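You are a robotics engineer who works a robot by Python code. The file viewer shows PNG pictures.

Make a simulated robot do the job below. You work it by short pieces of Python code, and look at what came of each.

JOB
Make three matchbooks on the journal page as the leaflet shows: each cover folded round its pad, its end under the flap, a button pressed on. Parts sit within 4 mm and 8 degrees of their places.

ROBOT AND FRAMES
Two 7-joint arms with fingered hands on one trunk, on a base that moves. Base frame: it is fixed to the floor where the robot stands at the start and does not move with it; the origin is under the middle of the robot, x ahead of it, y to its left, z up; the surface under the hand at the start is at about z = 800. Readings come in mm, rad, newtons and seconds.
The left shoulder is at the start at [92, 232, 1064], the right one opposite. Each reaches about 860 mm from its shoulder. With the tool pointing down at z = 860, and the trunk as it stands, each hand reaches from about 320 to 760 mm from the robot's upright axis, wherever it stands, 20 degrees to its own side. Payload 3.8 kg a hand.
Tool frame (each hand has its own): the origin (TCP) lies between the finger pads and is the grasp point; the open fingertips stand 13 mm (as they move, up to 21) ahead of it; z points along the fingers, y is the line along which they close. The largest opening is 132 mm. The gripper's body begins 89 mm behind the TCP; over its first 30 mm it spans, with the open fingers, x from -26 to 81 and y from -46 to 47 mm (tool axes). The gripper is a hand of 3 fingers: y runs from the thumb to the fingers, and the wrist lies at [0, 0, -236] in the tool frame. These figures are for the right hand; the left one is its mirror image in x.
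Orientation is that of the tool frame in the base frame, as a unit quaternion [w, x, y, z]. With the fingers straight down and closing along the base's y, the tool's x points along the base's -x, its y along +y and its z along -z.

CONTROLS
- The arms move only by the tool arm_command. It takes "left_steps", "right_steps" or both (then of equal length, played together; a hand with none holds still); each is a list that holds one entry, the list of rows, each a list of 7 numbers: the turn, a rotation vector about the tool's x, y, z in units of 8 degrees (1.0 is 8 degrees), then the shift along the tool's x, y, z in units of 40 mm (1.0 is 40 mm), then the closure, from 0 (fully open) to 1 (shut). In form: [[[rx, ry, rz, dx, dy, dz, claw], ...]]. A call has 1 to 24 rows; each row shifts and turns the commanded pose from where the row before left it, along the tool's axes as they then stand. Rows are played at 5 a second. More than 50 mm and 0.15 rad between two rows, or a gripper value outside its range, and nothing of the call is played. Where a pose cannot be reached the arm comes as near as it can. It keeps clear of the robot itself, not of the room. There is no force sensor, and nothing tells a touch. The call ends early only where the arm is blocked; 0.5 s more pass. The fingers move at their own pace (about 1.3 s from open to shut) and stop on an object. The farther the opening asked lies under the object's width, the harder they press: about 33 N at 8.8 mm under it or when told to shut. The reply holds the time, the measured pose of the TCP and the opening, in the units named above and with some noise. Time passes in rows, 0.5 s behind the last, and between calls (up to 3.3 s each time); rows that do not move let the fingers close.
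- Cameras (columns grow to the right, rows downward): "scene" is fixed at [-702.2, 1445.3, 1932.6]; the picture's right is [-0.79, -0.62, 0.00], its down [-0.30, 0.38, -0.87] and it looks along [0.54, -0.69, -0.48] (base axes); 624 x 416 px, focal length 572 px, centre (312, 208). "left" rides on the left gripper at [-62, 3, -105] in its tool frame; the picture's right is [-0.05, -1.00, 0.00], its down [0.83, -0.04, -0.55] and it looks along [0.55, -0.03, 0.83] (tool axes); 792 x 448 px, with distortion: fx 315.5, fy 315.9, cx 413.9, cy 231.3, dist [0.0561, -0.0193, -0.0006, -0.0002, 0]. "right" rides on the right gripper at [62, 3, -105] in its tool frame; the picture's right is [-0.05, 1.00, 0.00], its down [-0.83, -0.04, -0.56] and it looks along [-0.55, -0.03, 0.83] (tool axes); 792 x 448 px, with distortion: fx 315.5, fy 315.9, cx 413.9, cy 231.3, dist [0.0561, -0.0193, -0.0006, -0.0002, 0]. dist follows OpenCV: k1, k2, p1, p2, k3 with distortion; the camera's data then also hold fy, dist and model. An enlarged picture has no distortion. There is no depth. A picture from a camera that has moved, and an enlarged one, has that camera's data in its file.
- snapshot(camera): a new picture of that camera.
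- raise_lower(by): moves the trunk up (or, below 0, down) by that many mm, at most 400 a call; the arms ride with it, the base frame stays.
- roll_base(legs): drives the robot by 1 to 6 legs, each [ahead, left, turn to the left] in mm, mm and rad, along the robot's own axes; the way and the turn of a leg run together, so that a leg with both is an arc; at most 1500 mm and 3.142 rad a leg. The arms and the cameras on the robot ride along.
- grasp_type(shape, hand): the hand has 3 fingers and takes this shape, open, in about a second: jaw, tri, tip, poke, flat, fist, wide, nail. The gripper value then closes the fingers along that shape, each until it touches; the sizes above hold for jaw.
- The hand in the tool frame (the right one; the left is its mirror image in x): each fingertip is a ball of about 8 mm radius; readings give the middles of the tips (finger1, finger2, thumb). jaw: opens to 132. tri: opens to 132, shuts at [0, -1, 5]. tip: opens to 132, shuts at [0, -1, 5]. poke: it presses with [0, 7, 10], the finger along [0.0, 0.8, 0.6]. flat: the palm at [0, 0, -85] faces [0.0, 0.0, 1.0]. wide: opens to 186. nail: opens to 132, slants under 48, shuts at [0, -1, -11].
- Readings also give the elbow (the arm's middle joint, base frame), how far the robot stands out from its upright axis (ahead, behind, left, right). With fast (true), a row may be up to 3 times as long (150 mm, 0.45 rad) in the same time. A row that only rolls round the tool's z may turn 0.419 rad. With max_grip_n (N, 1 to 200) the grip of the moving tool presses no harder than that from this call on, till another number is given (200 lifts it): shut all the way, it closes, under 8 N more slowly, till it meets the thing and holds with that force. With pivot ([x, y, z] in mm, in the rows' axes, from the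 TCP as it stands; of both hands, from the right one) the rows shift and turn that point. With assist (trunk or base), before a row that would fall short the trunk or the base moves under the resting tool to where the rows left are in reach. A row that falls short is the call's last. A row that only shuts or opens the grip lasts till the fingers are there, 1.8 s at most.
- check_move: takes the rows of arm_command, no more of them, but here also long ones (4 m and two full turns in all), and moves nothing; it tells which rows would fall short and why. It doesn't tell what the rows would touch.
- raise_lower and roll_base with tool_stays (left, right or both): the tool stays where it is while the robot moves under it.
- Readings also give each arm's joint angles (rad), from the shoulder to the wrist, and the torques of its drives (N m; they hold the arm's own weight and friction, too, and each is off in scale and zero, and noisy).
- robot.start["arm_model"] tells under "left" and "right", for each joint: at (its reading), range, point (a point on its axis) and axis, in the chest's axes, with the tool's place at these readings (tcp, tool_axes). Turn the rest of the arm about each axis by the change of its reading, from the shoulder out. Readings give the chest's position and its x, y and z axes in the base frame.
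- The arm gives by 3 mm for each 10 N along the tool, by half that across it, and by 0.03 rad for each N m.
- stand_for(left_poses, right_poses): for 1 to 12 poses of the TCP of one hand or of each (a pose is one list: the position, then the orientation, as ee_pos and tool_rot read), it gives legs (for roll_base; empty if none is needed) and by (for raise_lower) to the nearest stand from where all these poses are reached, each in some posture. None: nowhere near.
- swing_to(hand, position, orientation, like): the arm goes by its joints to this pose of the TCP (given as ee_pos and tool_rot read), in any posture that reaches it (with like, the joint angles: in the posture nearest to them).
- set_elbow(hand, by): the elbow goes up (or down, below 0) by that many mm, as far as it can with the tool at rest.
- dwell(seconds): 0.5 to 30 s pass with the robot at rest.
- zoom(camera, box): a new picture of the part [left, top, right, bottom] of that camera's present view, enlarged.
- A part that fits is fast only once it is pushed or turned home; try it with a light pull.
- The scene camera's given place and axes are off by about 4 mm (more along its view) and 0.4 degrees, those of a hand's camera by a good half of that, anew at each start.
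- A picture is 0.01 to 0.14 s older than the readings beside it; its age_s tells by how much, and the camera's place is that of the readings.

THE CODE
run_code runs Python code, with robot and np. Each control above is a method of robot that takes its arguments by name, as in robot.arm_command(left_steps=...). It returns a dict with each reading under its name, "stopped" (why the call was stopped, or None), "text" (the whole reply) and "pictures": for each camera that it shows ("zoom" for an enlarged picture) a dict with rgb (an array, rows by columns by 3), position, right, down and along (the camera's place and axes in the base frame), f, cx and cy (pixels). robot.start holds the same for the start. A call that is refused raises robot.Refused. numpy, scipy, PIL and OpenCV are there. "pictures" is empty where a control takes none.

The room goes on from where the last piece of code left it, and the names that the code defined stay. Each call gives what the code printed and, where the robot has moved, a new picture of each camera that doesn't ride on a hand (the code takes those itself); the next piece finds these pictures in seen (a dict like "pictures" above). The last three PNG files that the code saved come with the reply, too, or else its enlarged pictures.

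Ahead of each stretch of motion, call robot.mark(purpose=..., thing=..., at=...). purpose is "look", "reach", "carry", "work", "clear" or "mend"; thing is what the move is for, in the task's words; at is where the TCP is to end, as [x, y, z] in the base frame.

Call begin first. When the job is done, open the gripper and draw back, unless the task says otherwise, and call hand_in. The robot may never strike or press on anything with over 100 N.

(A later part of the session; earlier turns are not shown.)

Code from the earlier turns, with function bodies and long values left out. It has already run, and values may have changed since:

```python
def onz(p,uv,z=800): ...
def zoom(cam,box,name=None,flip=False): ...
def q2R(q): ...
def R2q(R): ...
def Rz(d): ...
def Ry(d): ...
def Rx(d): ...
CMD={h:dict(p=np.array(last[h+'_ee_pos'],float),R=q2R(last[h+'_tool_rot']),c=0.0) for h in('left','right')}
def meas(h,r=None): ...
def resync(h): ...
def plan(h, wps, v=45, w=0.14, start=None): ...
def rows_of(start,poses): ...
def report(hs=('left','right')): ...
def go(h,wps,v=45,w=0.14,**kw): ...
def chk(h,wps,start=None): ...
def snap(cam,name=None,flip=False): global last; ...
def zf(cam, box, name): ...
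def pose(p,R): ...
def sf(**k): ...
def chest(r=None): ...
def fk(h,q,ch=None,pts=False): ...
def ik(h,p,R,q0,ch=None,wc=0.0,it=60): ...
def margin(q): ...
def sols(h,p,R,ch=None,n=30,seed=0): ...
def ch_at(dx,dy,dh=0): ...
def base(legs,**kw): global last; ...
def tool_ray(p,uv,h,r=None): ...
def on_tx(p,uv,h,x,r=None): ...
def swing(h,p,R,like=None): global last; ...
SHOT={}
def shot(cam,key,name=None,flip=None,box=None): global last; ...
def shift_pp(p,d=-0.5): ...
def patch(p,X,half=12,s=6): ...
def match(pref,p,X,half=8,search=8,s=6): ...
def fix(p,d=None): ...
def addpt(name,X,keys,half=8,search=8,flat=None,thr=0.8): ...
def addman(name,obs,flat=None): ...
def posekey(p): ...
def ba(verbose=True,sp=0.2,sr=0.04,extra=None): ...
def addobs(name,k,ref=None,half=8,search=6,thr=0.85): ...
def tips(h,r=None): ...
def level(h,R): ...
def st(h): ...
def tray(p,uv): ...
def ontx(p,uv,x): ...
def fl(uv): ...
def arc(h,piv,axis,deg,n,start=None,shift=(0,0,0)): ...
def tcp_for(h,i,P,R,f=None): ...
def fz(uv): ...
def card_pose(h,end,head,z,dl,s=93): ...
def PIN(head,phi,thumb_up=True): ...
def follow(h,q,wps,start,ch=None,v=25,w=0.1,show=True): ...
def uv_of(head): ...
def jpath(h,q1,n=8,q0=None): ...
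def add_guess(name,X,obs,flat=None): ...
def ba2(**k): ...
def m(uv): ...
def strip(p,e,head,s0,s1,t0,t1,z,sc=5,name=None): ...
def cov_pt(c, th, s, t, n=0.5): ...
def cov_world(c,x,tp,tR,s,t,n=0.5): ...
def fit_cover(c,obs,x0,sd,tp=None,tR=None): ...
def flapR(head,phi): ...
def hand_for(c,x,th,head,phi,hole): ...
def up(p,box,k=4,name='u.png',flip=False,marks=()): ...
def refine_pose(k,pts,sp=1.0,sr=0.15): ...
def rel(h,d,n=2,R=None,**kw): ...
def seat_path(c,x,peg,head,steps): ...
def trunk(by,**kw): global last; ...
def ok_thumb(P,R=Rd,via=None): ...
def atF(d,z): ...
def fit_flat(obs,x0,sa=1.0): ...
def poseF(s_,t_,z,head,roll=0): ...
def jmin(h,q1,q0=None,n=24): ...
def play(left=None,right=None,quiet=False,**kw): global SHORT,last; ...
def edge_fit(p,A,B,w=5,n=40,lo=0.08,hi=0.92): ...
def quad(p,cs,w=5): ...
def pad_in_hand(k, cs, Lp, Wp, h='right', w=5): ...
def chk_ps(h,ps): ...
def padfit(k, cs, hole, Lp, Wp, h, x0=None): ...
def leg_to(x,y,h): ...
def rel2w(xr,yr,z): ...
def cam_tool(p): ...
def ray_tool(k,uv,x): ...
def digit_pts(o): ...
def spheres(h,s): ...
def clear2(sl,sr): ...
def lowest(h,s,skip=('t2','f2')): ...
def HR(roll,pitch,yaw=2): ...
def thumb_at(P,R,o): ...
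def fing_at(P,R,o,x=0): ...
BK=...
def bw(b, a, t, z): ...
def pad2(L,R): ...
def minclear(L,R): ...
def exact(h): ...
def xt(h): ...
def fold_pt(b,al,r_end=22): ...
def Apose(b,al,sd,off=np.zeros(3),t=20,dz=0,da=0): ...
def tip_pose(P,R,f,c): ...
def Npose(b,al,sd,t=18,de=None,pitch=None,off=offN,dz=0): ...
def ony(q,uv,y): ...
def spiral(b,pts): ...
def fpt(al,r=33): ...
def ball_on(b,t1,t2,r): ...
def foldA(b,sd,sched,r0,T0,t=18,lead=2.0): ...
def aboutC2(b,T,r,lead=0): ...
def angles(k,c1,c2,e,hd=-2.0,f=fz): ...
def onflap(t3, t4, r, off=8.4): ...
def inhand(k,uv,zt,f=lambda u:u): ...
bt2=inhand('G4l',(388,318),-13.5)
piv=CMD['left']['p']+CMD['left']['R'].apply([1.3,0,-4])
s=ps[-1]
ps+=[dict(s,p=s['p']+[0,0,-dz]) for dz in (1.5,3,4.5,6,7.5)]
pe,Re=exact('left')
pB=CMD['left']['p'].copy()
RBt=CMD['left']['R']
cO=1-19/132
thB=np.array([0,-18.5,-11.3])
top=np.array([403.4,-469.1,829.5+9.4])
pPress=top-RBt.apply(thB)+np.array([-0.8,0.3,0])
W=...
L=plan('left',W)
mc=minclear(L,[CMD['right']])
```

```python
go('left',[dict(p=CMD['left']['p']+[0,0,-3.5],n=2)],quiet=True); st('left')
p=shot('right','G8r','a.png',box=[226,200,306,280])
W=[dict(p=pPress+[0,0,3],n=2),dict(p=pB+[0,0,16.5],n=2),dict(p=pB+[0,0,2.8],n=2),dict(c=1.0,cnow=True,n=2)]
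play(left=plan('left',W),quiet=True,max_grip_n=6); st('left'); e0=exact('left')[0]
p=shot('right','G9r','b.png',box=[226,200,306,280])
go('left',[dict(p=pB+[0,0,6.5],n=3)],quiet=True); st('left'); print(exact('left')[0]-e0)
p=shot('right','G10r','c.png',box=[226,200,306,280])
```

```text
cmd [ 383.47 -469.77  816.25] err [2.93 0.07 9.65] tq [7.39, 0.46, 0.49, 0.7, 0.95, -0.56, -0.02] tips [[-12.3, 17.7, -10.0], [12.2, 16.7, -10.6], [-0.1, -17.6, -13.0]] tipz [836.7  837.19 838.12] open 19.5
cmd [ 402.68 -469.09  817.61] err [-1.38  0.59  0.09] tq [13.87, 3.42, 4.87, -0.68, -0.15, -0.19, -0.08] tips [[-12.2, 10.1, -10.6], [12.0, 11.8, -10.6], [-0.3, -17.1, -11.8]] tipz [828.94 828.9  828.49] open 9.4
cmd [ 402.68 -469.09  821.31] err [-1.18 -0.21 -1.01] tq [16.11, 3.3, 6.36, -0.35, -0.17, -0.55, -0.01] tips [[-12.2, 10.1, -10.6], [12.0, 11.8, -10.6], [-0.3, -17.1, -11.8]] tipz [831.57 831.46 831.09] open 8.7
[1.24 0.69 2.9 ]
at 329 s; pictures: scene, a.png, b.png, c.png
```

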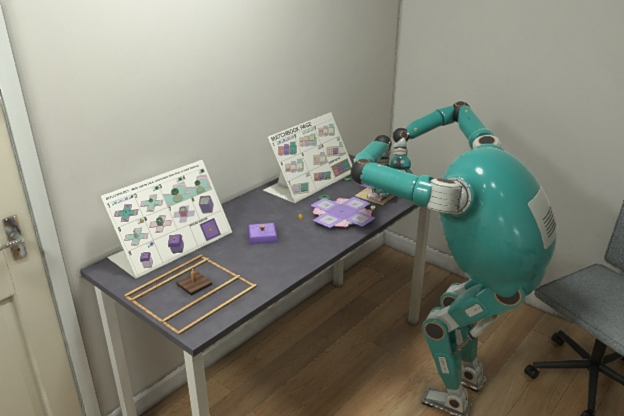

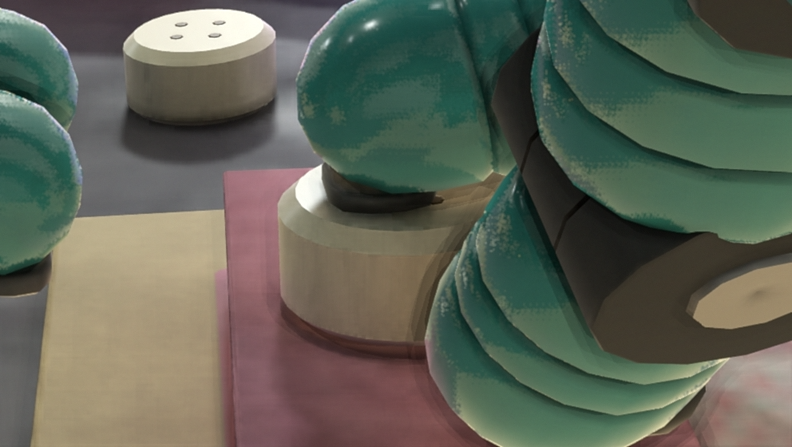

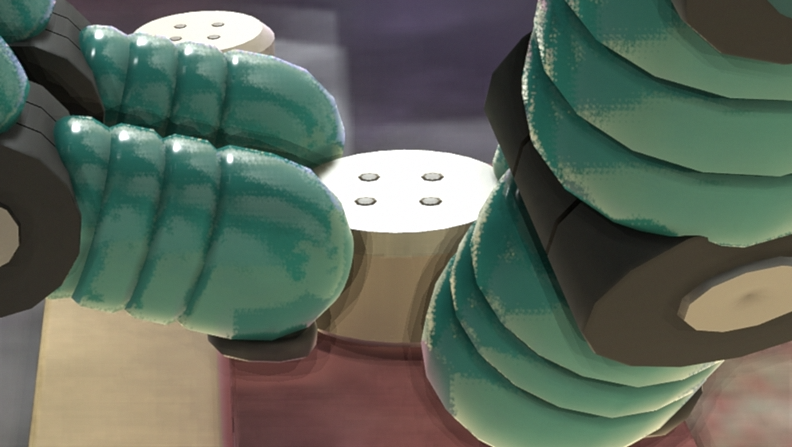

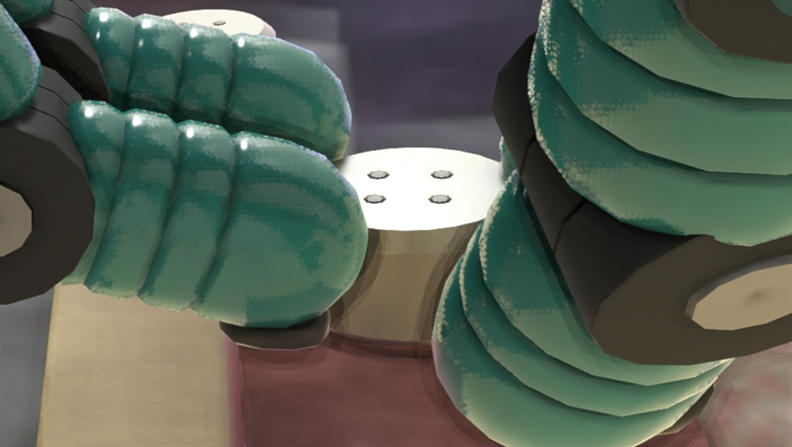

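```python
SHAPE={'left':'nail','right':'jaw'}
_dp=digit_pts
def tipN(o,thumb=True):
    k=np.clip((o-46)/18,0,1)
    return np.array([0,-(o/2+9.7-0.7*k),-11.5+15.5*k]) if thumb else np.array([0,o/2+8,-11+16*k])
def digit_ptsN(o):
    F,T=_dp(o); k=np.clip((o-46)/18,0,1)
    Fn=[(36,-86),(max(50,o/2+38),-54),(o/2+27.5,-22),(o/2+8,-11)]; Tn=[(-38,-86),(-max(52,o/2+41),-50),(-(o/2+29),-21),(-(o/2+9.7),-11.5)]
    mix=lambda A,B:[tuple(np.array(a)*(1-k)+np.array(b)*k) for a,b in zip(A,B)]
    return mix(Fn,F),mix(Tn,T)
digit_pts=digit_ptsN
def TH(P,R,o): return dict(p=np.array(P,float)-R.apply(tipN(o)),R=R,c=1-o/132)
def FI(P,R,o): return dict(p=np.array(P,float)-R.apply(tipN(o,False)),R=R,c=1-o/132)
def PN(P,R): return dict(p=np.array(P,float)-R.apply([0,0,-11.3]),R=R,c=1.0)
b='purple'; BK[b]['peg']=np.array([403.5,-560.5]); hd=BK[b]['hd']
RBp=HR(-25,4,hd)
holdB=TH(bw(b,24,25,824),RBp,130)
for nm,s in [('start',TH(bw(b,148,-5,812),HR(2,17,hd),44)),('80',TH(bw(b,97,-5,866),HR(4,12,hd),44)),('open',TH(bw(b,89,-5,830),HR(6,2,hd),24)),('pinch',PN(bw(b,80.5,-5,828),HR(6,0,hd))),('lift',PN(bw(b,57.5,-5,838),HR(6,-10,hd)))]:
    print(nm,clear2(holdB,s),lowest('right',s))
robot.mark(purpose='clear',thing='pink matchbook',at=[400,-470,850])
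go('left',[dict(p=pB+[0,0,4.5],c=1-24/132,cnow=True,n=2)],quiet=True,max_grip_n=200)
L=plan('left',[dict(p=pB+[0,0,28],c=0.6,n=2)])
Rr=plan('right',[dict(p=CMD['right']['p']+[0,-6,16],n=2)])
play(left=L,right=Rr,quiet=True)
p=shot('right','H0r','a.png'); p=shot('left','H0l','b.png')
```

```text
start (35.1, 't1', 'f1') (805.0, 't1')
80 (22.0, 't1', 'f2') (861.0, 't1')
open (6.3, 't2', 'f1') (828.0, 't1')
pinch (14.9, 't1', 'f1') (827.0, 'f1')
lift (6.6, 't2', 'f1') (832.0, 'f1')
at 330 s; pictures: scene, a.png, b.png
```

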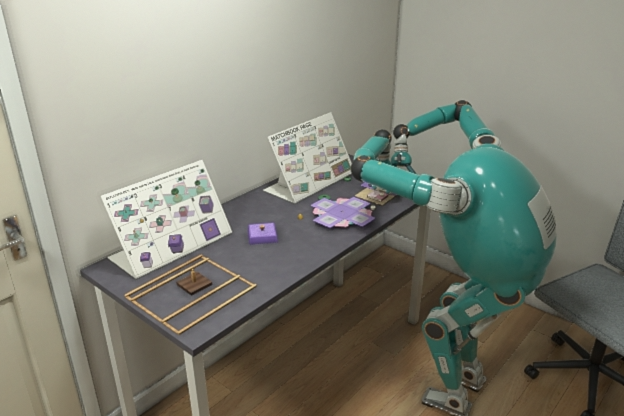

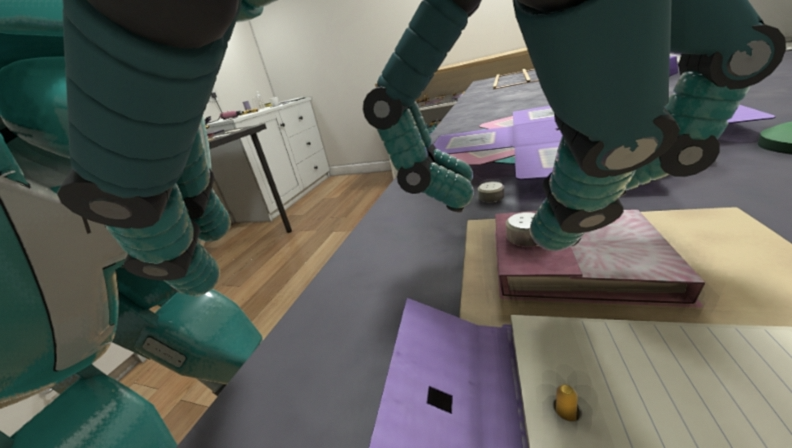

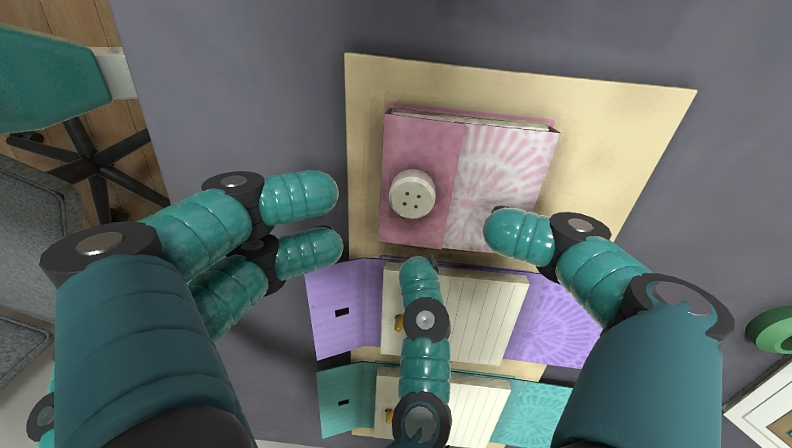

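```python
robot.mark(purpose='reach',thing='long end of the purple cover',at=bw(b,118,-5,815).round(0).tolist())
last=robot.grasp_type(shape='nail',hand='right'); CMD['right']['c']=0.0
RN=HR(2,17,hd)
hv=TH(bw(b,153,-5,822),RN,44)
Rr=plan('right',[dict(p=[420,-560,862],R=HR(16,14,10),c=0.35,n=3),dict(hv,p=hv['p']+[0,0,22],n=4),dict(hv,n=3)])
hB=TH(bw(b,24,25,820),RBp,130)
L=plan('left',[dict(p=[392,-472,862],R=HR(-8,2,hd),c=0.3,n=3),dict(hB,p=hB['p']+[0,0,24],n=4),dict(hB,n=3)])
mc=minclear(L,Rr); print(mc)
if mc[0]>2:
    play(left=L,right=Rr,quiet=True); st('left'); st('right'); print(xt('left')[2]-bw(b,0,0,0),xt('right')[2])
    p=shot('right','H1r','a.png'); p=shot('left','H1l','b.png')
```

```text
(25.0, 'box', 'box')
cmd [ 352.9  -535.82  828.78] err [-0.5  -1.38  1.62] tq [11.14, 3.54, 3.23, -0.64, -0.17, -0.05, 0.24] tips [[-12.2, 73.0, 5.0], [12.0, 75.0, 5.3], [0.1, -74.9, 3.9]] tipz [824.76 834.89 822.75] open 130.5
cmd [ 522.91 -560.31  820.28] err [ 0.29 -0.29  0.22] tq [23.36, 3.61, 6.23, -1.46, 0.12, 0.13, 0.1] tips [[12.1, 27.9, -10.9], [-11.6, 27.1, -10.9], [0.9, -29.1, -10.6]] tipz [838.63 839.17 822.16] open 41.0
[ 23.91  25.26 822.75] [ 553.41 -560.6   821.47]
at 334 s; pictures: scene, a.png, b.png
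```

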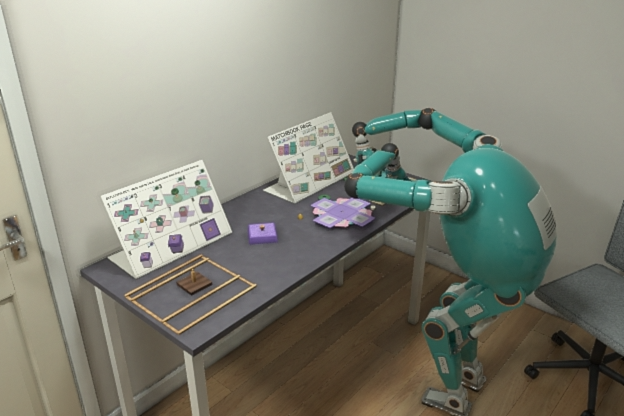

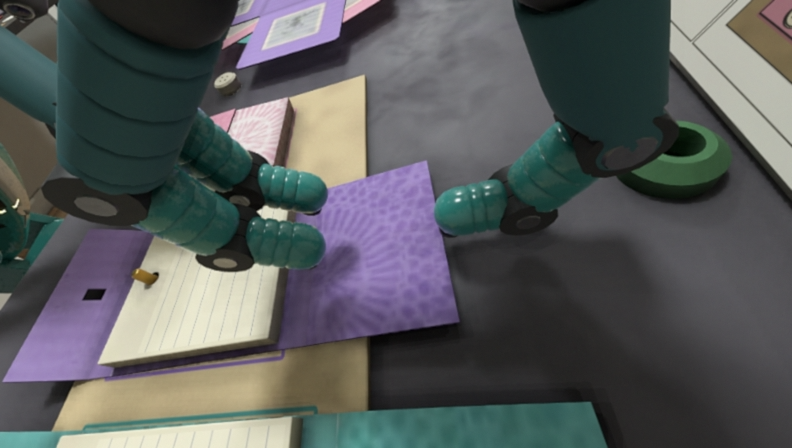

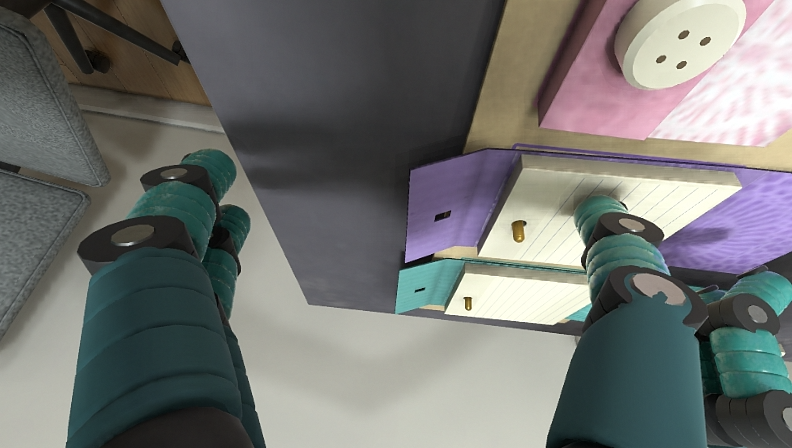

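```python
q=fix(SHOT['H1r'])
for z in (807.7,809.5): 
    A,B=onz(q,fl((459,322)),z),onz(q,fl((427,161)),z); u,v=uv_of(hd); print(z,A,B,'a',(A-bw(b,0,0,0))@u,(B-bw(b,0,0,0))@u,'t',(A-bw(b,0,0,0))@v,(B-bw(b,0,0,0))@v)
print('pad',onz(q,fl((99,365)),815),onz(q,fl((272,340)),815),'peg',onz(q,fl((137,273)),824.2),'ring',onz(q,fl((640,185)),803),onz(q,fl((690,140)),812),'teal corner',onz(q,fl((591,402)),808))
```

```text
807.7 [ 546.86 -595.13  807.7 ] [ 544.42 -517.28  807.7 ] a 141.85547243913814 142.54569214841501 t -40.35176042385851 37.52900966054669
809.5 [ 546.94 -595.64  809.5 ] [ 544.55 -519.03  809.5 ] a 141.91838082982702 142.59769431354815 t -40.870716371337224 35.77945245151066
pad [ 397.88 -597.86  815.  ] [ 478.78 -596.37  815.  ] peg [ 408.64 -562.1   824.2 ] ring [ 620.37 -549.85  803.  ] [ 636.61 -540.63  812.  ] teal corner [ 577.68 -619.29  808.  ]
at 334 s; pictures: none, as the robot has not moved
```

```python
robot.mark(purpose='work',thing='long end of the purple cover (fold it over the pad)',at=bw(b,80,-5,817).round(0).tolist())
def Lift(b,al,de,a2,t=-5,pitch=17,roll=2):
    B=BK[b]; Lf=B['L']-B['s2']; a=np.radians(al)
    P=np.array([a2,807.2])+(Lf-de)*np.array([np.cos(a),np.sin(a)])+[6.3,4.2]
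    return TH(bw(b,P[0],t,P[1]),HR(roll,pitch,B['hd']),44)
a2=82.7
Rr=plan('right',[dict(TH(bw(b,156,-5,816),RN,44),n=1),dict(TH(bw(b,155,-5,811.4),RN,44),n=2),dict(Lift(b,0,3.2,a2),n=3)])
play(right=Rr,quiet=True); st('right'); print(xt('right')[2])
p=shot('right','H2rz','a.png',box=[271,160,391,260])
```

```text
cmd [ 515.22 -560.62  809.68] err [ 0.28  0.62 -0.38] tq [21.7, 3.02, 6.01, -0.53, 0.74, 0.84, 0.09] tips [[12.2, 29.8, -11.6], [-12.1, 30.0, -10.9], [0.4, -34.1, -11.8]] tipz [828.58 828.76 810.77] open 46.1
[ 550.01 -559.75  812.6 ]
at 335 s; pictures: scene, a.png
```

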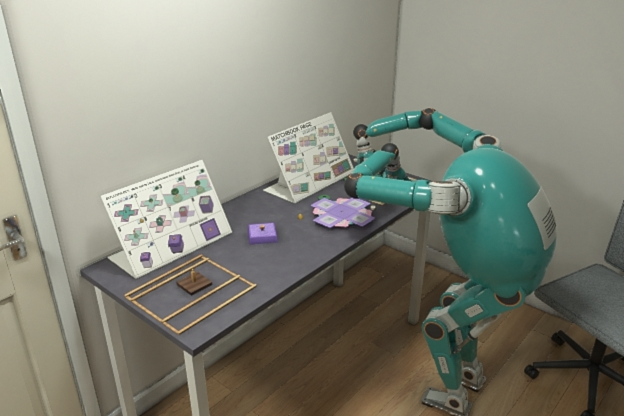

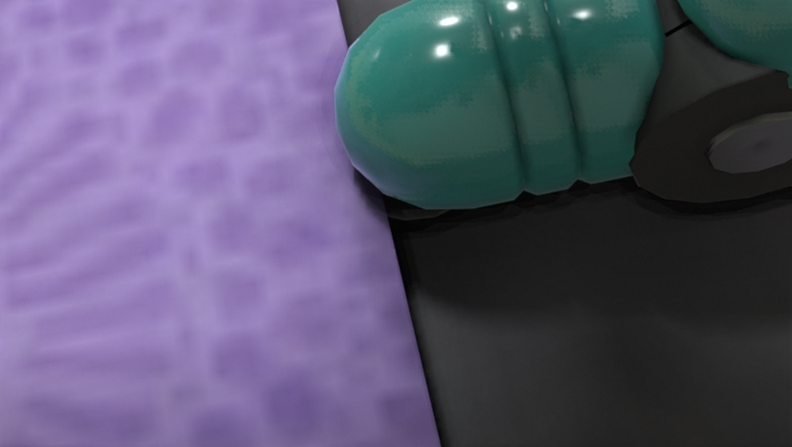

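```python
a2=81.5
Rr=[Lift(b,al,de,a2,pitch=pt) for al,de,pt in [(3,2.3,17),(8,2.5,17),(16,2.8,17),(25,3,17),(35,3.2,16),(45,3.6,15),(55,4.5,14),(64,6,13),(72,9,12)]]
mc=minclear([CMD['left']],Rr); print(mc)
play(right=Rr,quiet=True); st('right'); print(xt('right')[2]-bw(b,0,0,0))
p=shot('right','H3r','a.png'); p=shot('left','H3l','b.png')
```

```text
(22.1, 't0', 'f2')
cmd [ 473.64 -562.29  854.78] err [-1.64  1.79 -0.28] tq [20.61, 2.84, 7.36, -1.62, 0.28, 0.23, -0.02] tips [[12.2, 29.8, -11.6], [-12.1, 30.0, -10.9], [-0.1, -30.9, -12.1]] tipz [871.49 871.62 860.1 ] open 42.5
[102.1   -1.1  860.29]
at 338 s; pictures: scene, a.png, b.png
```

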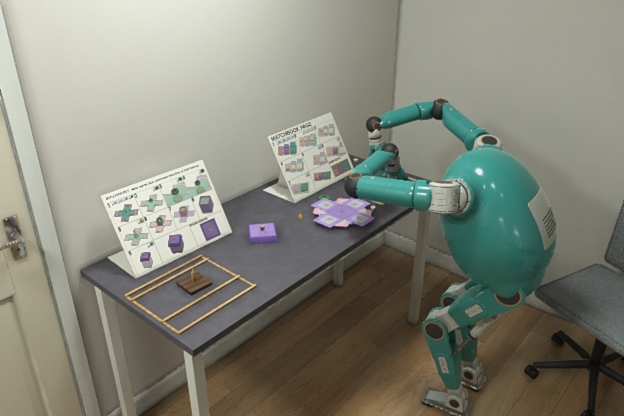

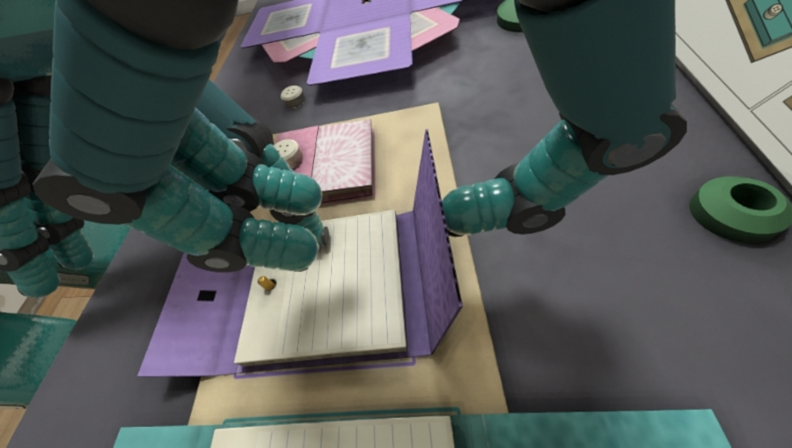

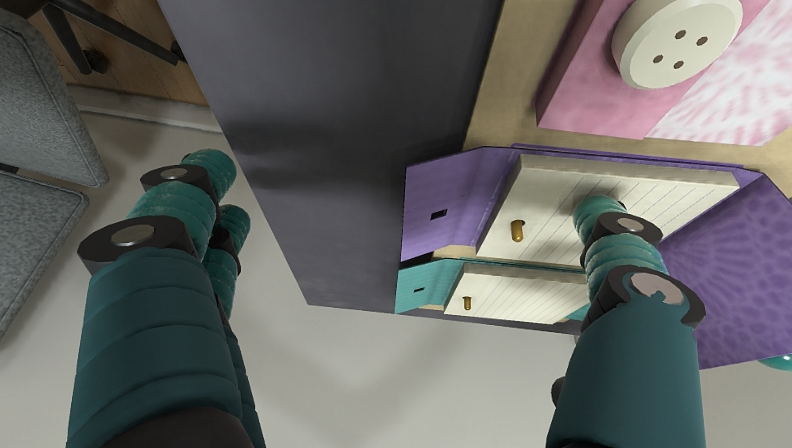

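```python
Rr=[TH(bw(b,a,-5,z),HR(ro,pt,hd),o) for a,z,o,pt,ro in [(99,852,40,9,3),(95,843,33,6,4),(92,835,25,3,5),(90,830,16,1,6),(89.5,829,8,0,6)]]
for i in range(len(Rr)-1): Rr[i]['c']=Rr[i+1]['c']
pin=PN(bw(b,81,-5,829),HR(6,0,hd)); Rr+=[pin,pin]
L=plan('left',[dict(TH(bw(b,24,25,816.5),RBp,130),n=4)])
mc=minclear(L,Rr); print(mc)
if mc[0]>2:
    play(right=Rr,left=L,quiet=True,max_grip_n=20); st('right'); print(xt('right')-bw(b,0,0,0)); st('left')
    p=shot('right','H4r','a.png'); p=shot('left','H4l','b.png')
```

```text
(11.5, 't1', 'f1')
cmd [ 484.59 -561.07  817.76] err [-0.99  0.57  0.44] tq [18.86, 2.46, 6.99, -0.92, 0.33, 0.13, 0.03] tips [[12.1, 8.5, -14.6], [-11.4, 8.3, -14.3], [-0.6, -6.6, -16.4]] tipz [831.53 833.59 834.56] open 6.5
[[ 71.8  -15.24 831.85]
 [ 71.02   8.16 833.95]
 [ 86.37  -2.17 834.92]]
cmd [ 352.9  -535.82  825.28] err [ 0.8  -2.18  4.22] tq [9.42, 3.48, 2.19, -0.8, 0.26, 0.5, 0.39] tips [[-12.2, 73.0, 5.0], [12.0, 75.0, 5.3], [-0.3, -74.6, 4.0]] tipz [822.87 833.08 822.57] open 130.8
at 340 s; pictures: scene, a.png, b.png
```

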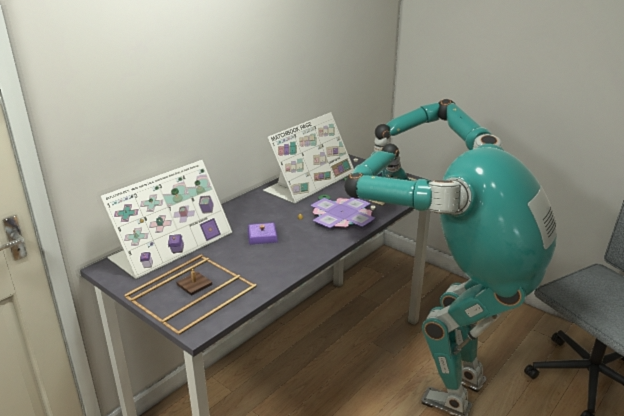

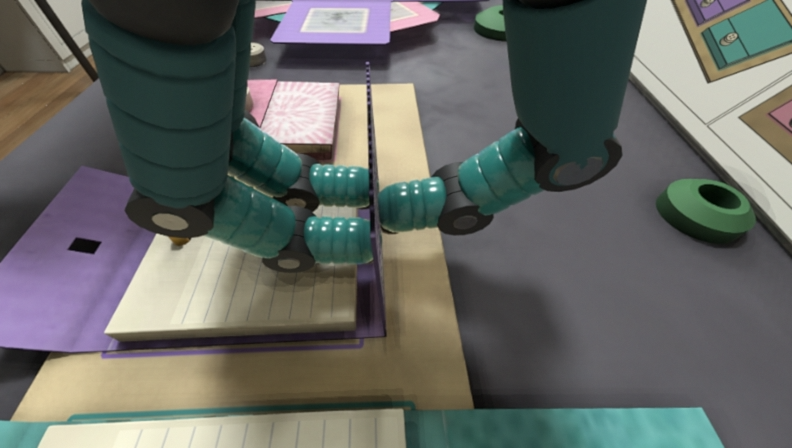

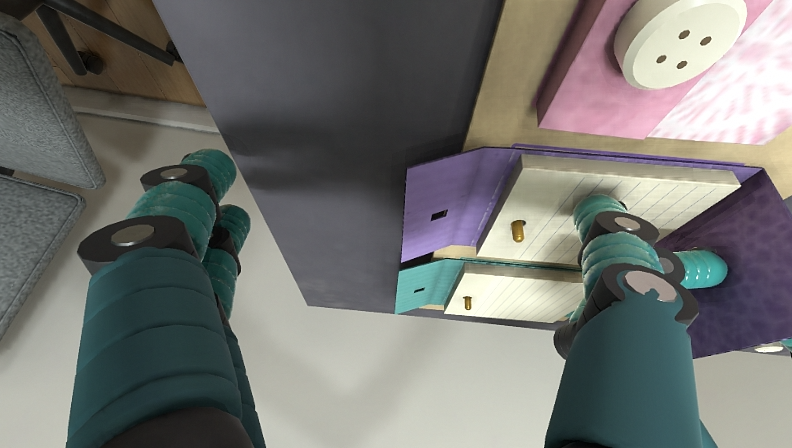

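```python
def PN2(P,R,zt=-15.3): return dict(p=np.array(P,float)-R.apply([0,0,zt]),R=R,c=1.0)
P0=CMD['right']['p']+CMD['right']['R'].apply([0,0,-15.3]); u,v=uv_of(hd)
def chain(t1,T,r): return np.array([11*np.cos(np.radians(t1))+r*np.cos(np.radians(T)),11*np.sin(np.radians(t1))+r*np.sin(np.radians(T))])
c0=chain(0,92,26)
Rr=[]
for t1,T,ld,pt in [(15,93,0.5,0),(32,95,1,-1),(50,99,1.2,-3),(68,104,1.5,-5),(85,110,1.5,-8),(100,116,1.7,-10)]:
    d=chain(t1,T,26+ld)-c0; Rr.append(PN2(P0+u*d[0]+[0,0,d[1]],HR(6,pt,hd)))
mc=minclear([CMD['left']],Rr); print(mc)
if mc[0]>2:
    play(right=Rr,quiet=True); st('right'); print(xt('right')-bw(b,0,0,0))
    p=shot('right','H5r','a.png'); p=shot('right','H5rz','c.png',box=[321,70,461,220]); p=shot('left','H5l','b.png')
```

```text
(9.1, 't1', 'f1')
cmd [ 463.1  -561.93  827.74] err [ 2.   -0.57  1.26] tq [15.01, 1.54, 4.9, 0.15, 1.12, 1.11, 0.14] tips [[12.1, 6.5, -11.6], [-11.5, 6.6, -10.9], [0.3, -8.3, -13.3]] tipz [837.88 839.66 843.49] open 0.3
[[ 54.   -15.21 837.44]
 [ 52.62   8.29 839.2 ]
 [ 67.54  -3.1  843.02]]
at 342 s; pictures: scene, a.png, c.png, b.png
```

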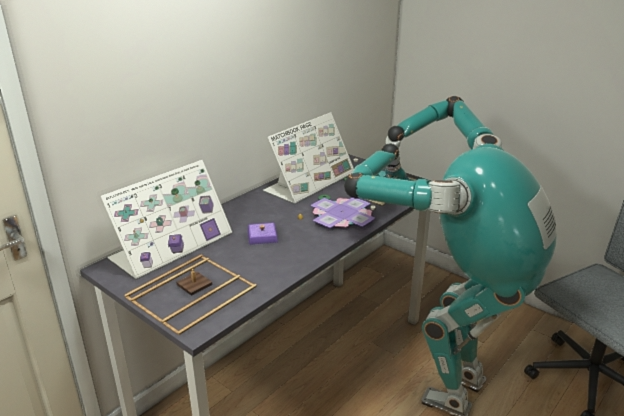

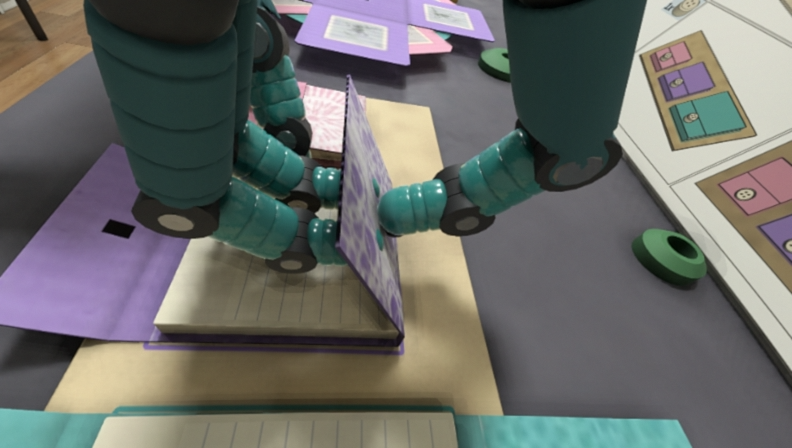

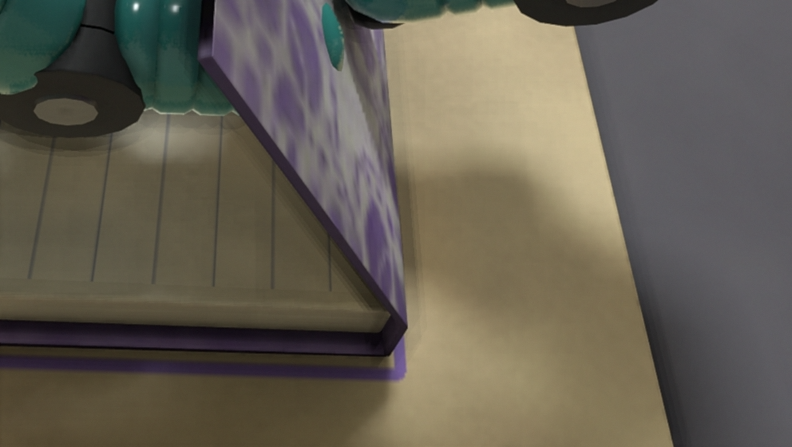

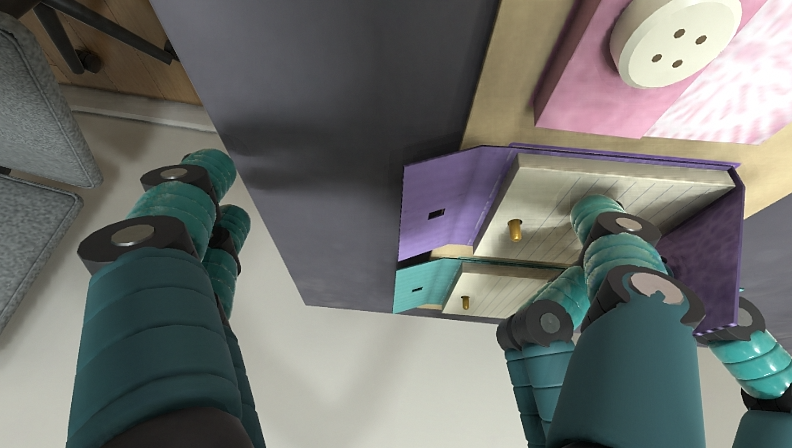

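```python
angles('H5rz',(388,354),(405,326),(205,62),hd)
p=shot('left','H5lz','b.png',box=[690,140,770,230]); p=shot('right','H5rz2','c.png',box=[371,85,411,130])
```

```text
H5rz C1 [ 475.7 -598.8  807.2] spine 9.8 mm at 91, panel 58.9 mm at 118, outer 27
at 342 s; pictures: b.png, c.png
```

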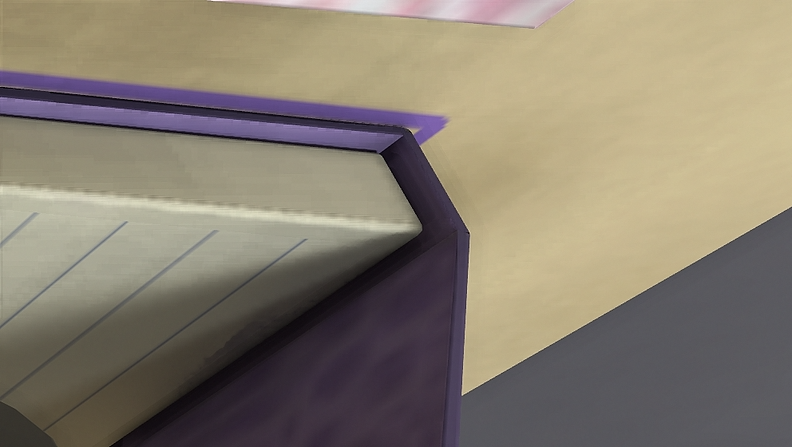

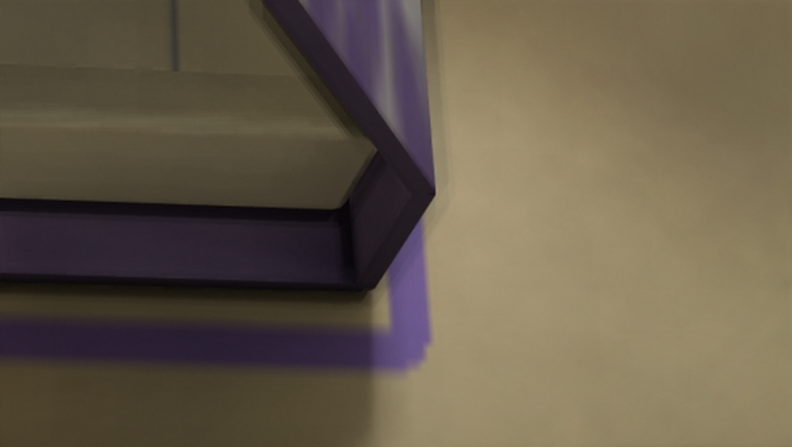

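```python
robot.mark(purpose='work',thing='long end of the purple cover (press it flat on the pad)',at=bw(b,-28,-48,842).round(0).tolist())
S=[(68,843,-5,8,-7,6,0),(67,844,-7,20,-1,8,1),(65,845,-10,34,6,10,3),(63,845.5,-13,48,11,12,5),(61,845.5,-16,62,14,14,8),(58.5,845,-19,76,15,16,11),(56,844,-21,90,16,18,14),(53,842.5,-23,104,16,20,16),(49,840,-24,116,16,22,18),(44,835,-25,124,16,24,18),(40.5,829,-25,124,16,24,18),(38.5,824,-25,124,16,24,18),(37,820,-25,124,16,24,18)]
Rr=[TH(bw(b,a,t,z),HR(ro,pt,hd+yw),o) for a,z,t,o,pt,ro,yw in S]
for i in range(len(Rr)-1): Rr[i]['c']=(Rr[i]['c']+Rr[i+1]['c'])/2
RFl=HR(-3,-22,hd); sF=FI(bw(b,-68,15,812.5),RFl,42)
L=[CMD['left']]+plan('left',[dict(TH(bw(b,20,30,838),RBp,126),n=2),dict(FI(bw(b,-100,34,832),HR(-12,-16,hd),62),n=5),dict(FI(bw(b,-88,24,824),RFl,42),n=3),dict(sF,n=3)])
mc=minclear(L,Rr); print(mc,min(lowest('left',s) for s in L))
if mc[0]>2:
    play(left=L,right=Rr,quiet=True,max_grip_n=200); st('right'); print(xt('right')[2]-bw(b,0,0,0)); print(xt('left')-bw(b,0,0,0))
    p=shot('right','H6r','a.png'); p=shot('right','H6rz','c.png',box=[91,120,451,320]); p=shot('left','H6l','b.png')
```

```text
(9.5, 't1', 'f2') (804.0, 'f1')
cmd [ 378.97 -608.85  843.08] err [2.23 2.05 4.62] tq [11.09, 2.12, 3.81, -0.2, 0.07, 0.87, 0.3] tips [[12.2, 70.0, 4.5], [-12.3, 70.2, 5.2], [-0.1, -78.0, 0.6]] tipz [856.71 865.79 827.38] open 126.2
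[ 46.19 -20.3  826.8 ]
[[-66.95  26.93 810.55]
 [-66.49   2.78 811.99]
 [-12.85  15.91 834.5 ]]
at 345 s; pictures: scene, a.png, c.png, b.png
```

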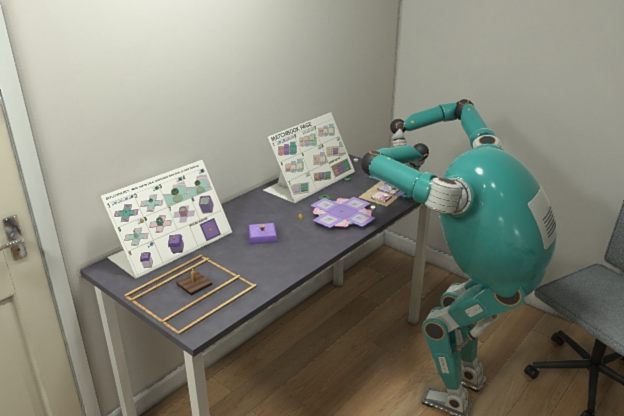

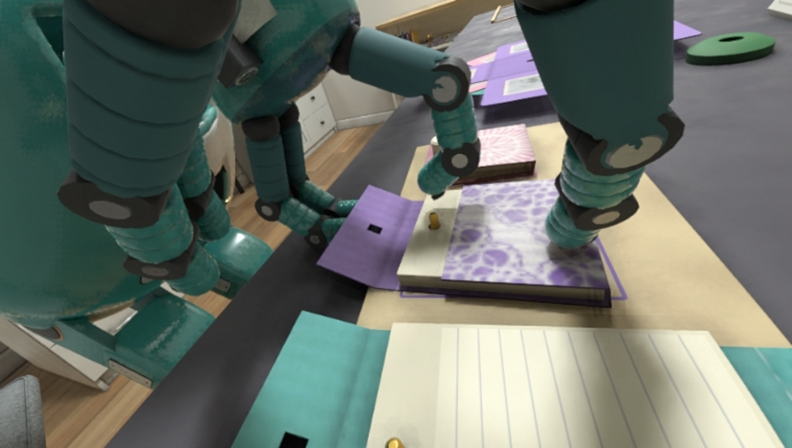

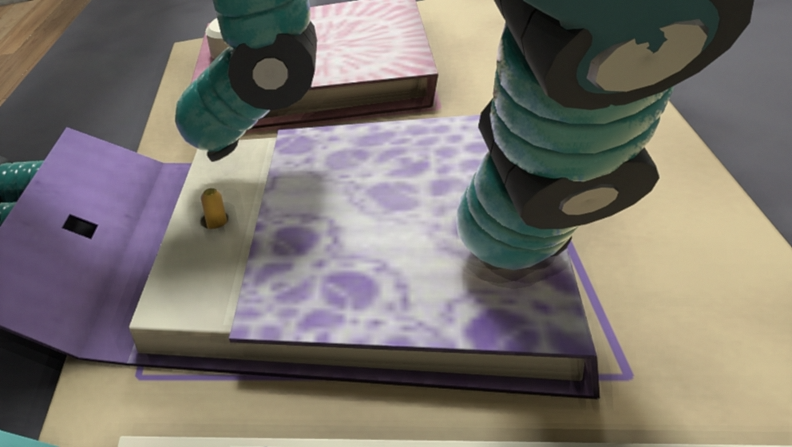

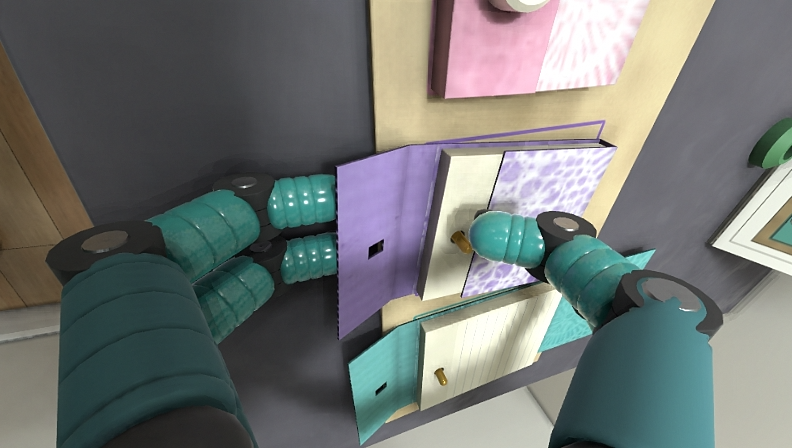

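```python
q=fix(SHOT['H6rz']); A=onz(q,fz((77,359)),807); B=onz(q,fz((598,398)),807); print('cover',A,B,np.degrees(np.arctan2((B-A)[1],(B-A)[0])))
A=onz(q,fz((138,378)),806.7); B=onz(q,fz((631,377)),806.7); print('outline',A,B,np.degrees(np.arctan2((B-A)[1],(B-A)[0])))
print('peg',onz(q,fz((210,192)),824.2),'panel tip',onz(q,fz((230,339)),816),'pad corner',onz(q,fz((131,328)),815))
q=fix(SHOT['H6l']); print('left: flap end',onz(q,(337,166),820.5),onz(q,(338,341),820.5),'peg',onz(q,(467,249),824.2),'C4',onz(q,(408,145),807.5),'outline',onz(q,(605,122),806.7),'page edge',onz(q,(375,148),806.7),onz(q,(369,2),806.7))
```

```text
cover [ 362.73 -601.49  807.  ] [ 457.8  -605.82  807.  ] -2.6059950827919094
outline [ 378.   -605.78  806.7 ] [ 463.44 -600.83  806.7 ] 3.321443542784472
peg [ 389.92 -564.73  824.2 ] panel tip [ 398.46 -603.04  816.  ] pad corner [ 377.   -599.58  815.  ]
left: flap end [ 339.04 -520.86  820.5 ] [ 335.37 -603.5   820.5 ] peg [ 389.77 -560.73  824.2 ] C4 [ 366.52 -521.12  807.5 ] outline [ 461.36 -517.25  806.7 ] page edge [ 354.67 -521.8   806.7 ] [ 352.49 -482.12  806.7 ]
at 345 s; pictures: none, as the robot has not moved
```

```python
BK[b]['peg']=np.array([389.8,-561.5]); BK[b]['hd']=hd=-2.6
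RAh=HR(24,16,20)
Rr=plan('right',[dict(TH(bw(b,59,-20,829),RAh,124),n=2),dict(TH(bw(b,36,-25,830),RAh,124),n=2),dict(TH(bw(b,35,-25,820.5),RAh,124),n=2)])
robot.mark(purpose='work',thing='flap of the purple cover (fold it onto the peg)',at=bw(b,-24,14,819).round(0).tolist())
print(CMD['left']['p']+CMD['left']['R'].apply(tipN(42,False))-bw(b,0,0,0))
S=[(-49,817,39,-20),(-45,821.5,34,-16),(-41,825,27,-11),(-36.5,827.5,19,-6),(-33.5,828.5,11,-2)]
L=[FI(bw(b,a,14,z),HR(-4,pt,hd),o) for a,z,o,pt in S]
for i in range(len(L)-1): L[i]['c']=L[i+1]['c']
pin=PN(bw(b,-24,14,828.5),HR(-4,0,hd)); L+=[pin,pin,pin]
L=[CMD['left']]*5+L
mc=minclear(L,Rr); print(mc)
if mc[0]>2:
    play(left=L,right=Rr,quiet=True,max_grip_n=20); st('left'); print(xt('left')-bw(b,0,0,0)); print(xt('right')[2]-bw(b,0,0,0))
    p=shot('right','H7rz','c.png',box=[151,120,481,320]); p=shot('left','H7l','b.png')
```

```text
[-54.85  13.26 812.5 ]
(30.2, 'box', 'box')
cmd [ 366.42 -547.21  817.23] err [1.18 1.41 0.57] tq [13.66, 3.41, 4.79, -0.37, -0.17, -0.24, -0.01] tips [[-11.5, 8.4, -13.3], [12.0, 7.5, -12.4], [-0.5, -6.5, -14.4]] tipz [830.25 830.98 832.15] open 3.2
[[-30.71  28.5  829.92]
 [-30.84   4.97 830.62]
 [-16.3   16.95 831.78]]
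[ 34.32 -27.27 826.12]
at 349 s; pictures: scene, c.png, b.png
```

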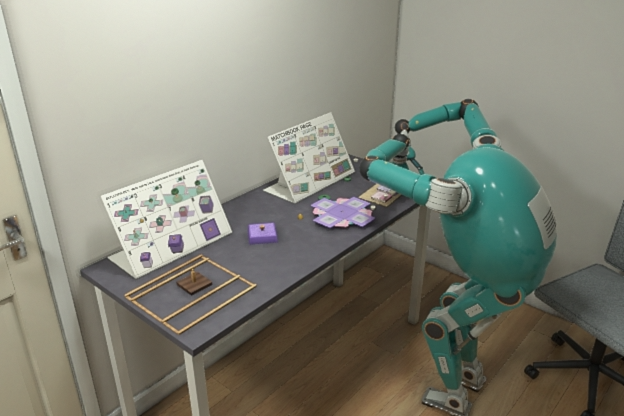

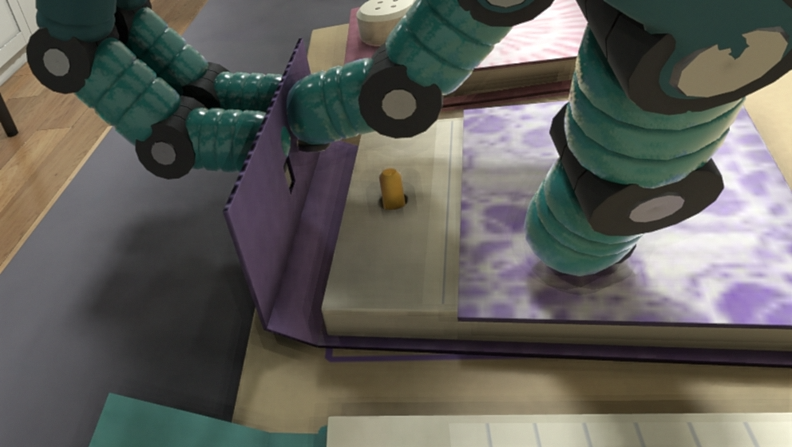

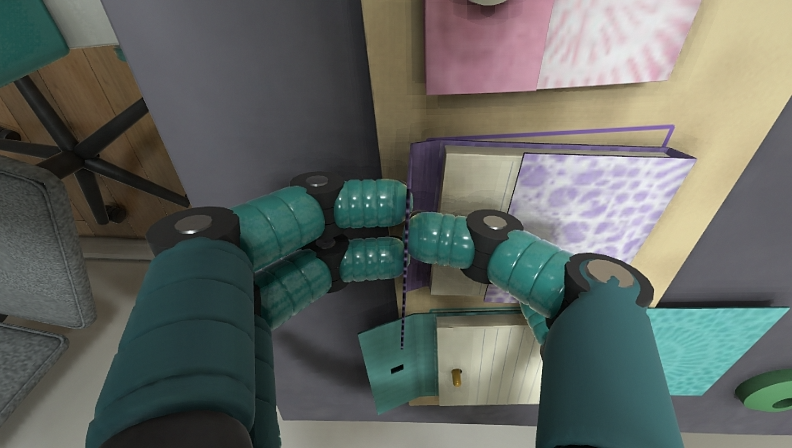

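```python
angles('H7rz',(318,346),(267,329),(225,209),hd)
P0=CMD['left']['p']+CMD['left']['R'].apply([0,0,-13.3]); u,v=uv_of(hd)
def chainF(t3,T,r): return np.array([-12*np.cos(np.radians(t3))-r*np.cos(np.radians(T)),12*np.sin(np.radians(t3))+r*np.sin(np.radians(T))])
c0=chainF(20,90,20); L=[]
for t3,T,ld,pt in [(35,91,1,0),(52,94,2,1),(68,98,2.7,2),(82,102,3,3),(93,107,3,4)]:
    d=chainF(t3,T,20+ld)-c0; L.append(PN2(P0+u*d[0]+[0,0,d[1]],HR(-4,pt,hd),-13.3))
mc=minclear(L,[CMD['right']]); print(mc)
if mc[0]>2:
    play(left=L,quiet=True); st('left'); print(xt('left')-bw(b,0,0,0))
    p=shot('right','H8rz','c.png',box=[151,120,481,320]); p=shot('left','H8l','b.png')
```

```text
H7rz C1 [ 375.4 -601.6  807.2] spine 11.2 mm at 156, panel 32.3 mm at 92, outer -64
(15.5, 'box', 'box')
cmd [ 384.11 -548.02  827.13] err [-1.71  0.42 -0.63] tq [15.29, 4.2, 5.84, -1.12, -0.88, -0.93, -0.1] tips [[-12.2, 8.3, -11.3], [11.9, 8.7, -11.6], [0.1, -5.8, -13.6]] tipz [837.47 839.5  839.63] open 0.0
[[-15.31  29.45 837.04]
 [-16.55   5.46 839.01]
 [ -1.53  16.76 839.14]]
at 350 s; pictures: scene, c.png, b.png
```

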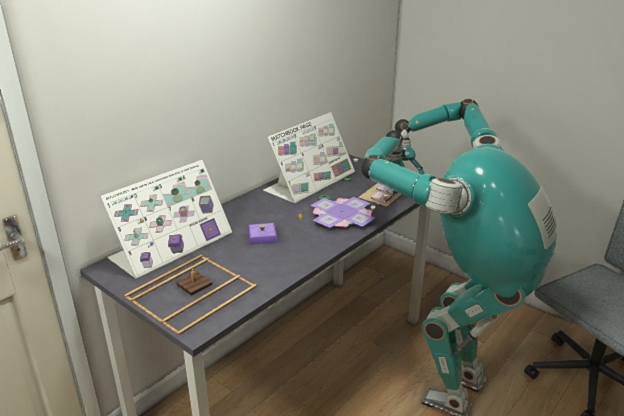

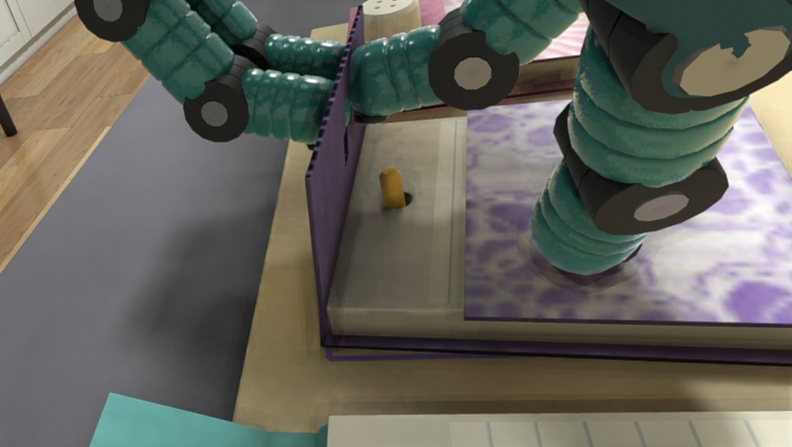

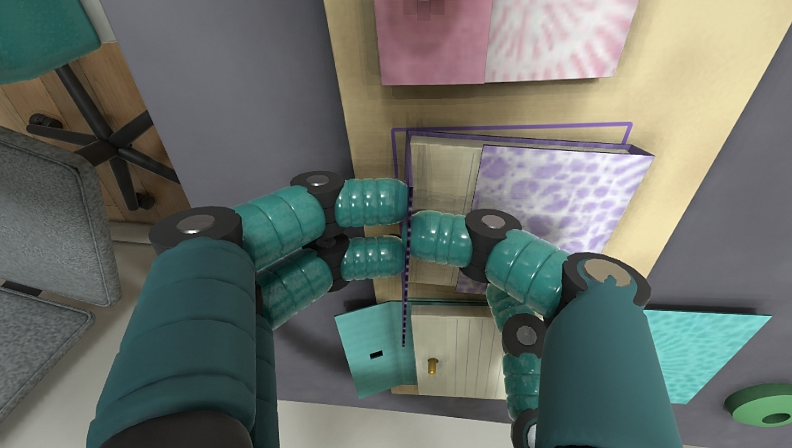

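```python
S=[(-17,836.5,15,8,1),(-15.5,837.5,18,18,-4),(-12.5,838.5,21,28,-9),(-8,838.5,23.5,36,-12),(-2.5,837,24.5,40,-14),(2.5,834,24.5,40,-14),(6,830.5,24.5,40,-14)]
L=[FI(bw(b,a,t,z),HR(-1,pt,hd),o) for a,z,t,o,pt in S]
for i in range(len(L)-1): L[i]['c']=(L[i]['c']+L[i+1]['c'])/2
mc=minclear(L,[CMD['right']]); print(mc)
if mc[0]>2:
    play(left=L,quiet=True,max_grip_n=200); st('left'); print(xt('left')-bw(b,0,0,0))
    p=shot('right','H9rz','c.png',box=[211,140,441,300]); p=shot('left','H9l','b.png')
```

```text
(13.1, 'box', 'box')
cmd [ 426.69 -538.84  826.6 ] err [-0.49  0.24 -1.2 ] tq [13.28, 3.83, 4.63, -0.61, -0.53, -0.15, 0.05] tips [[-12.1, 29.9, -10.8], [12.8, 29.7, -10.8], [0.2, -29.0, -12.5]] tipz [828.45 828.91 844.54] open 41.1
[[  5.    38.43 828.47]
 [  3.95  13.55 828.9 ]
 [ 61.05  23.56 844.59]]
at 352 s; pictures: scene, c.png, b.png
```

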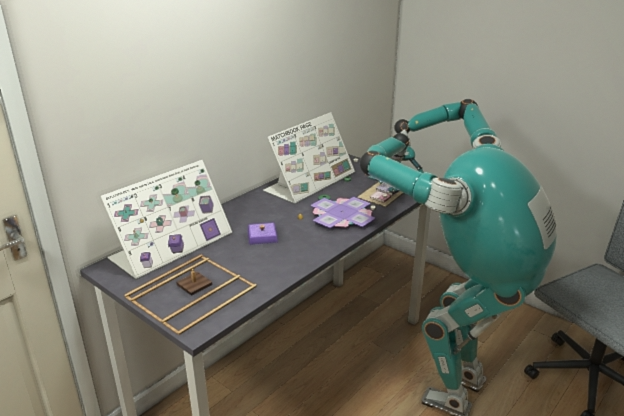

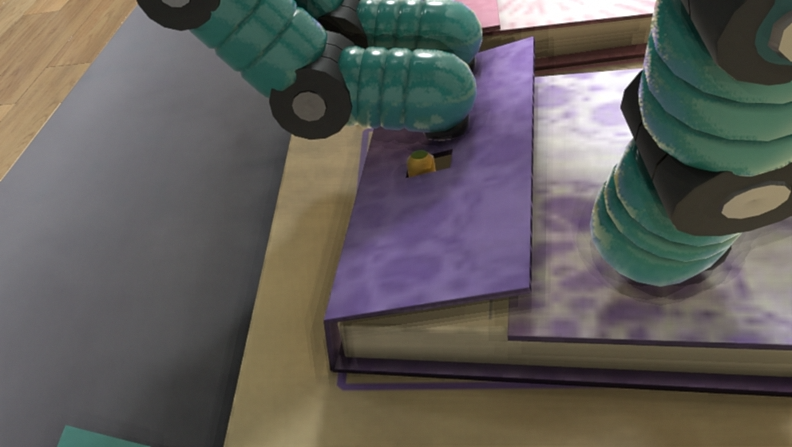

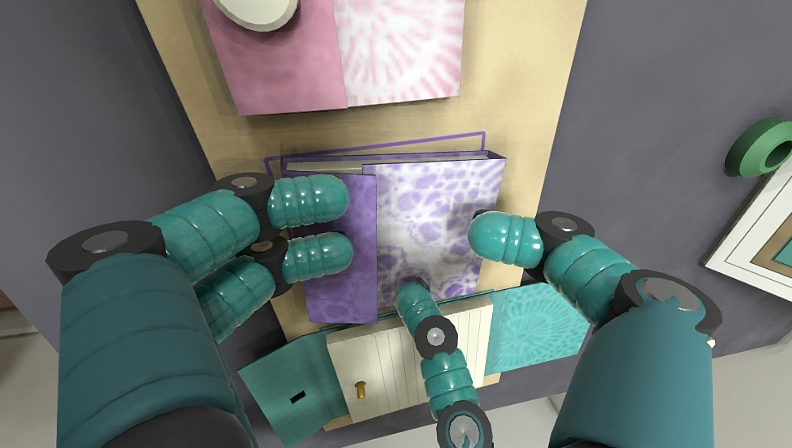

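```python
p=shot('right','H9rw','c.png',box=[91,80,451,300])
```

```text
at 352 s; pictures: c.png
```

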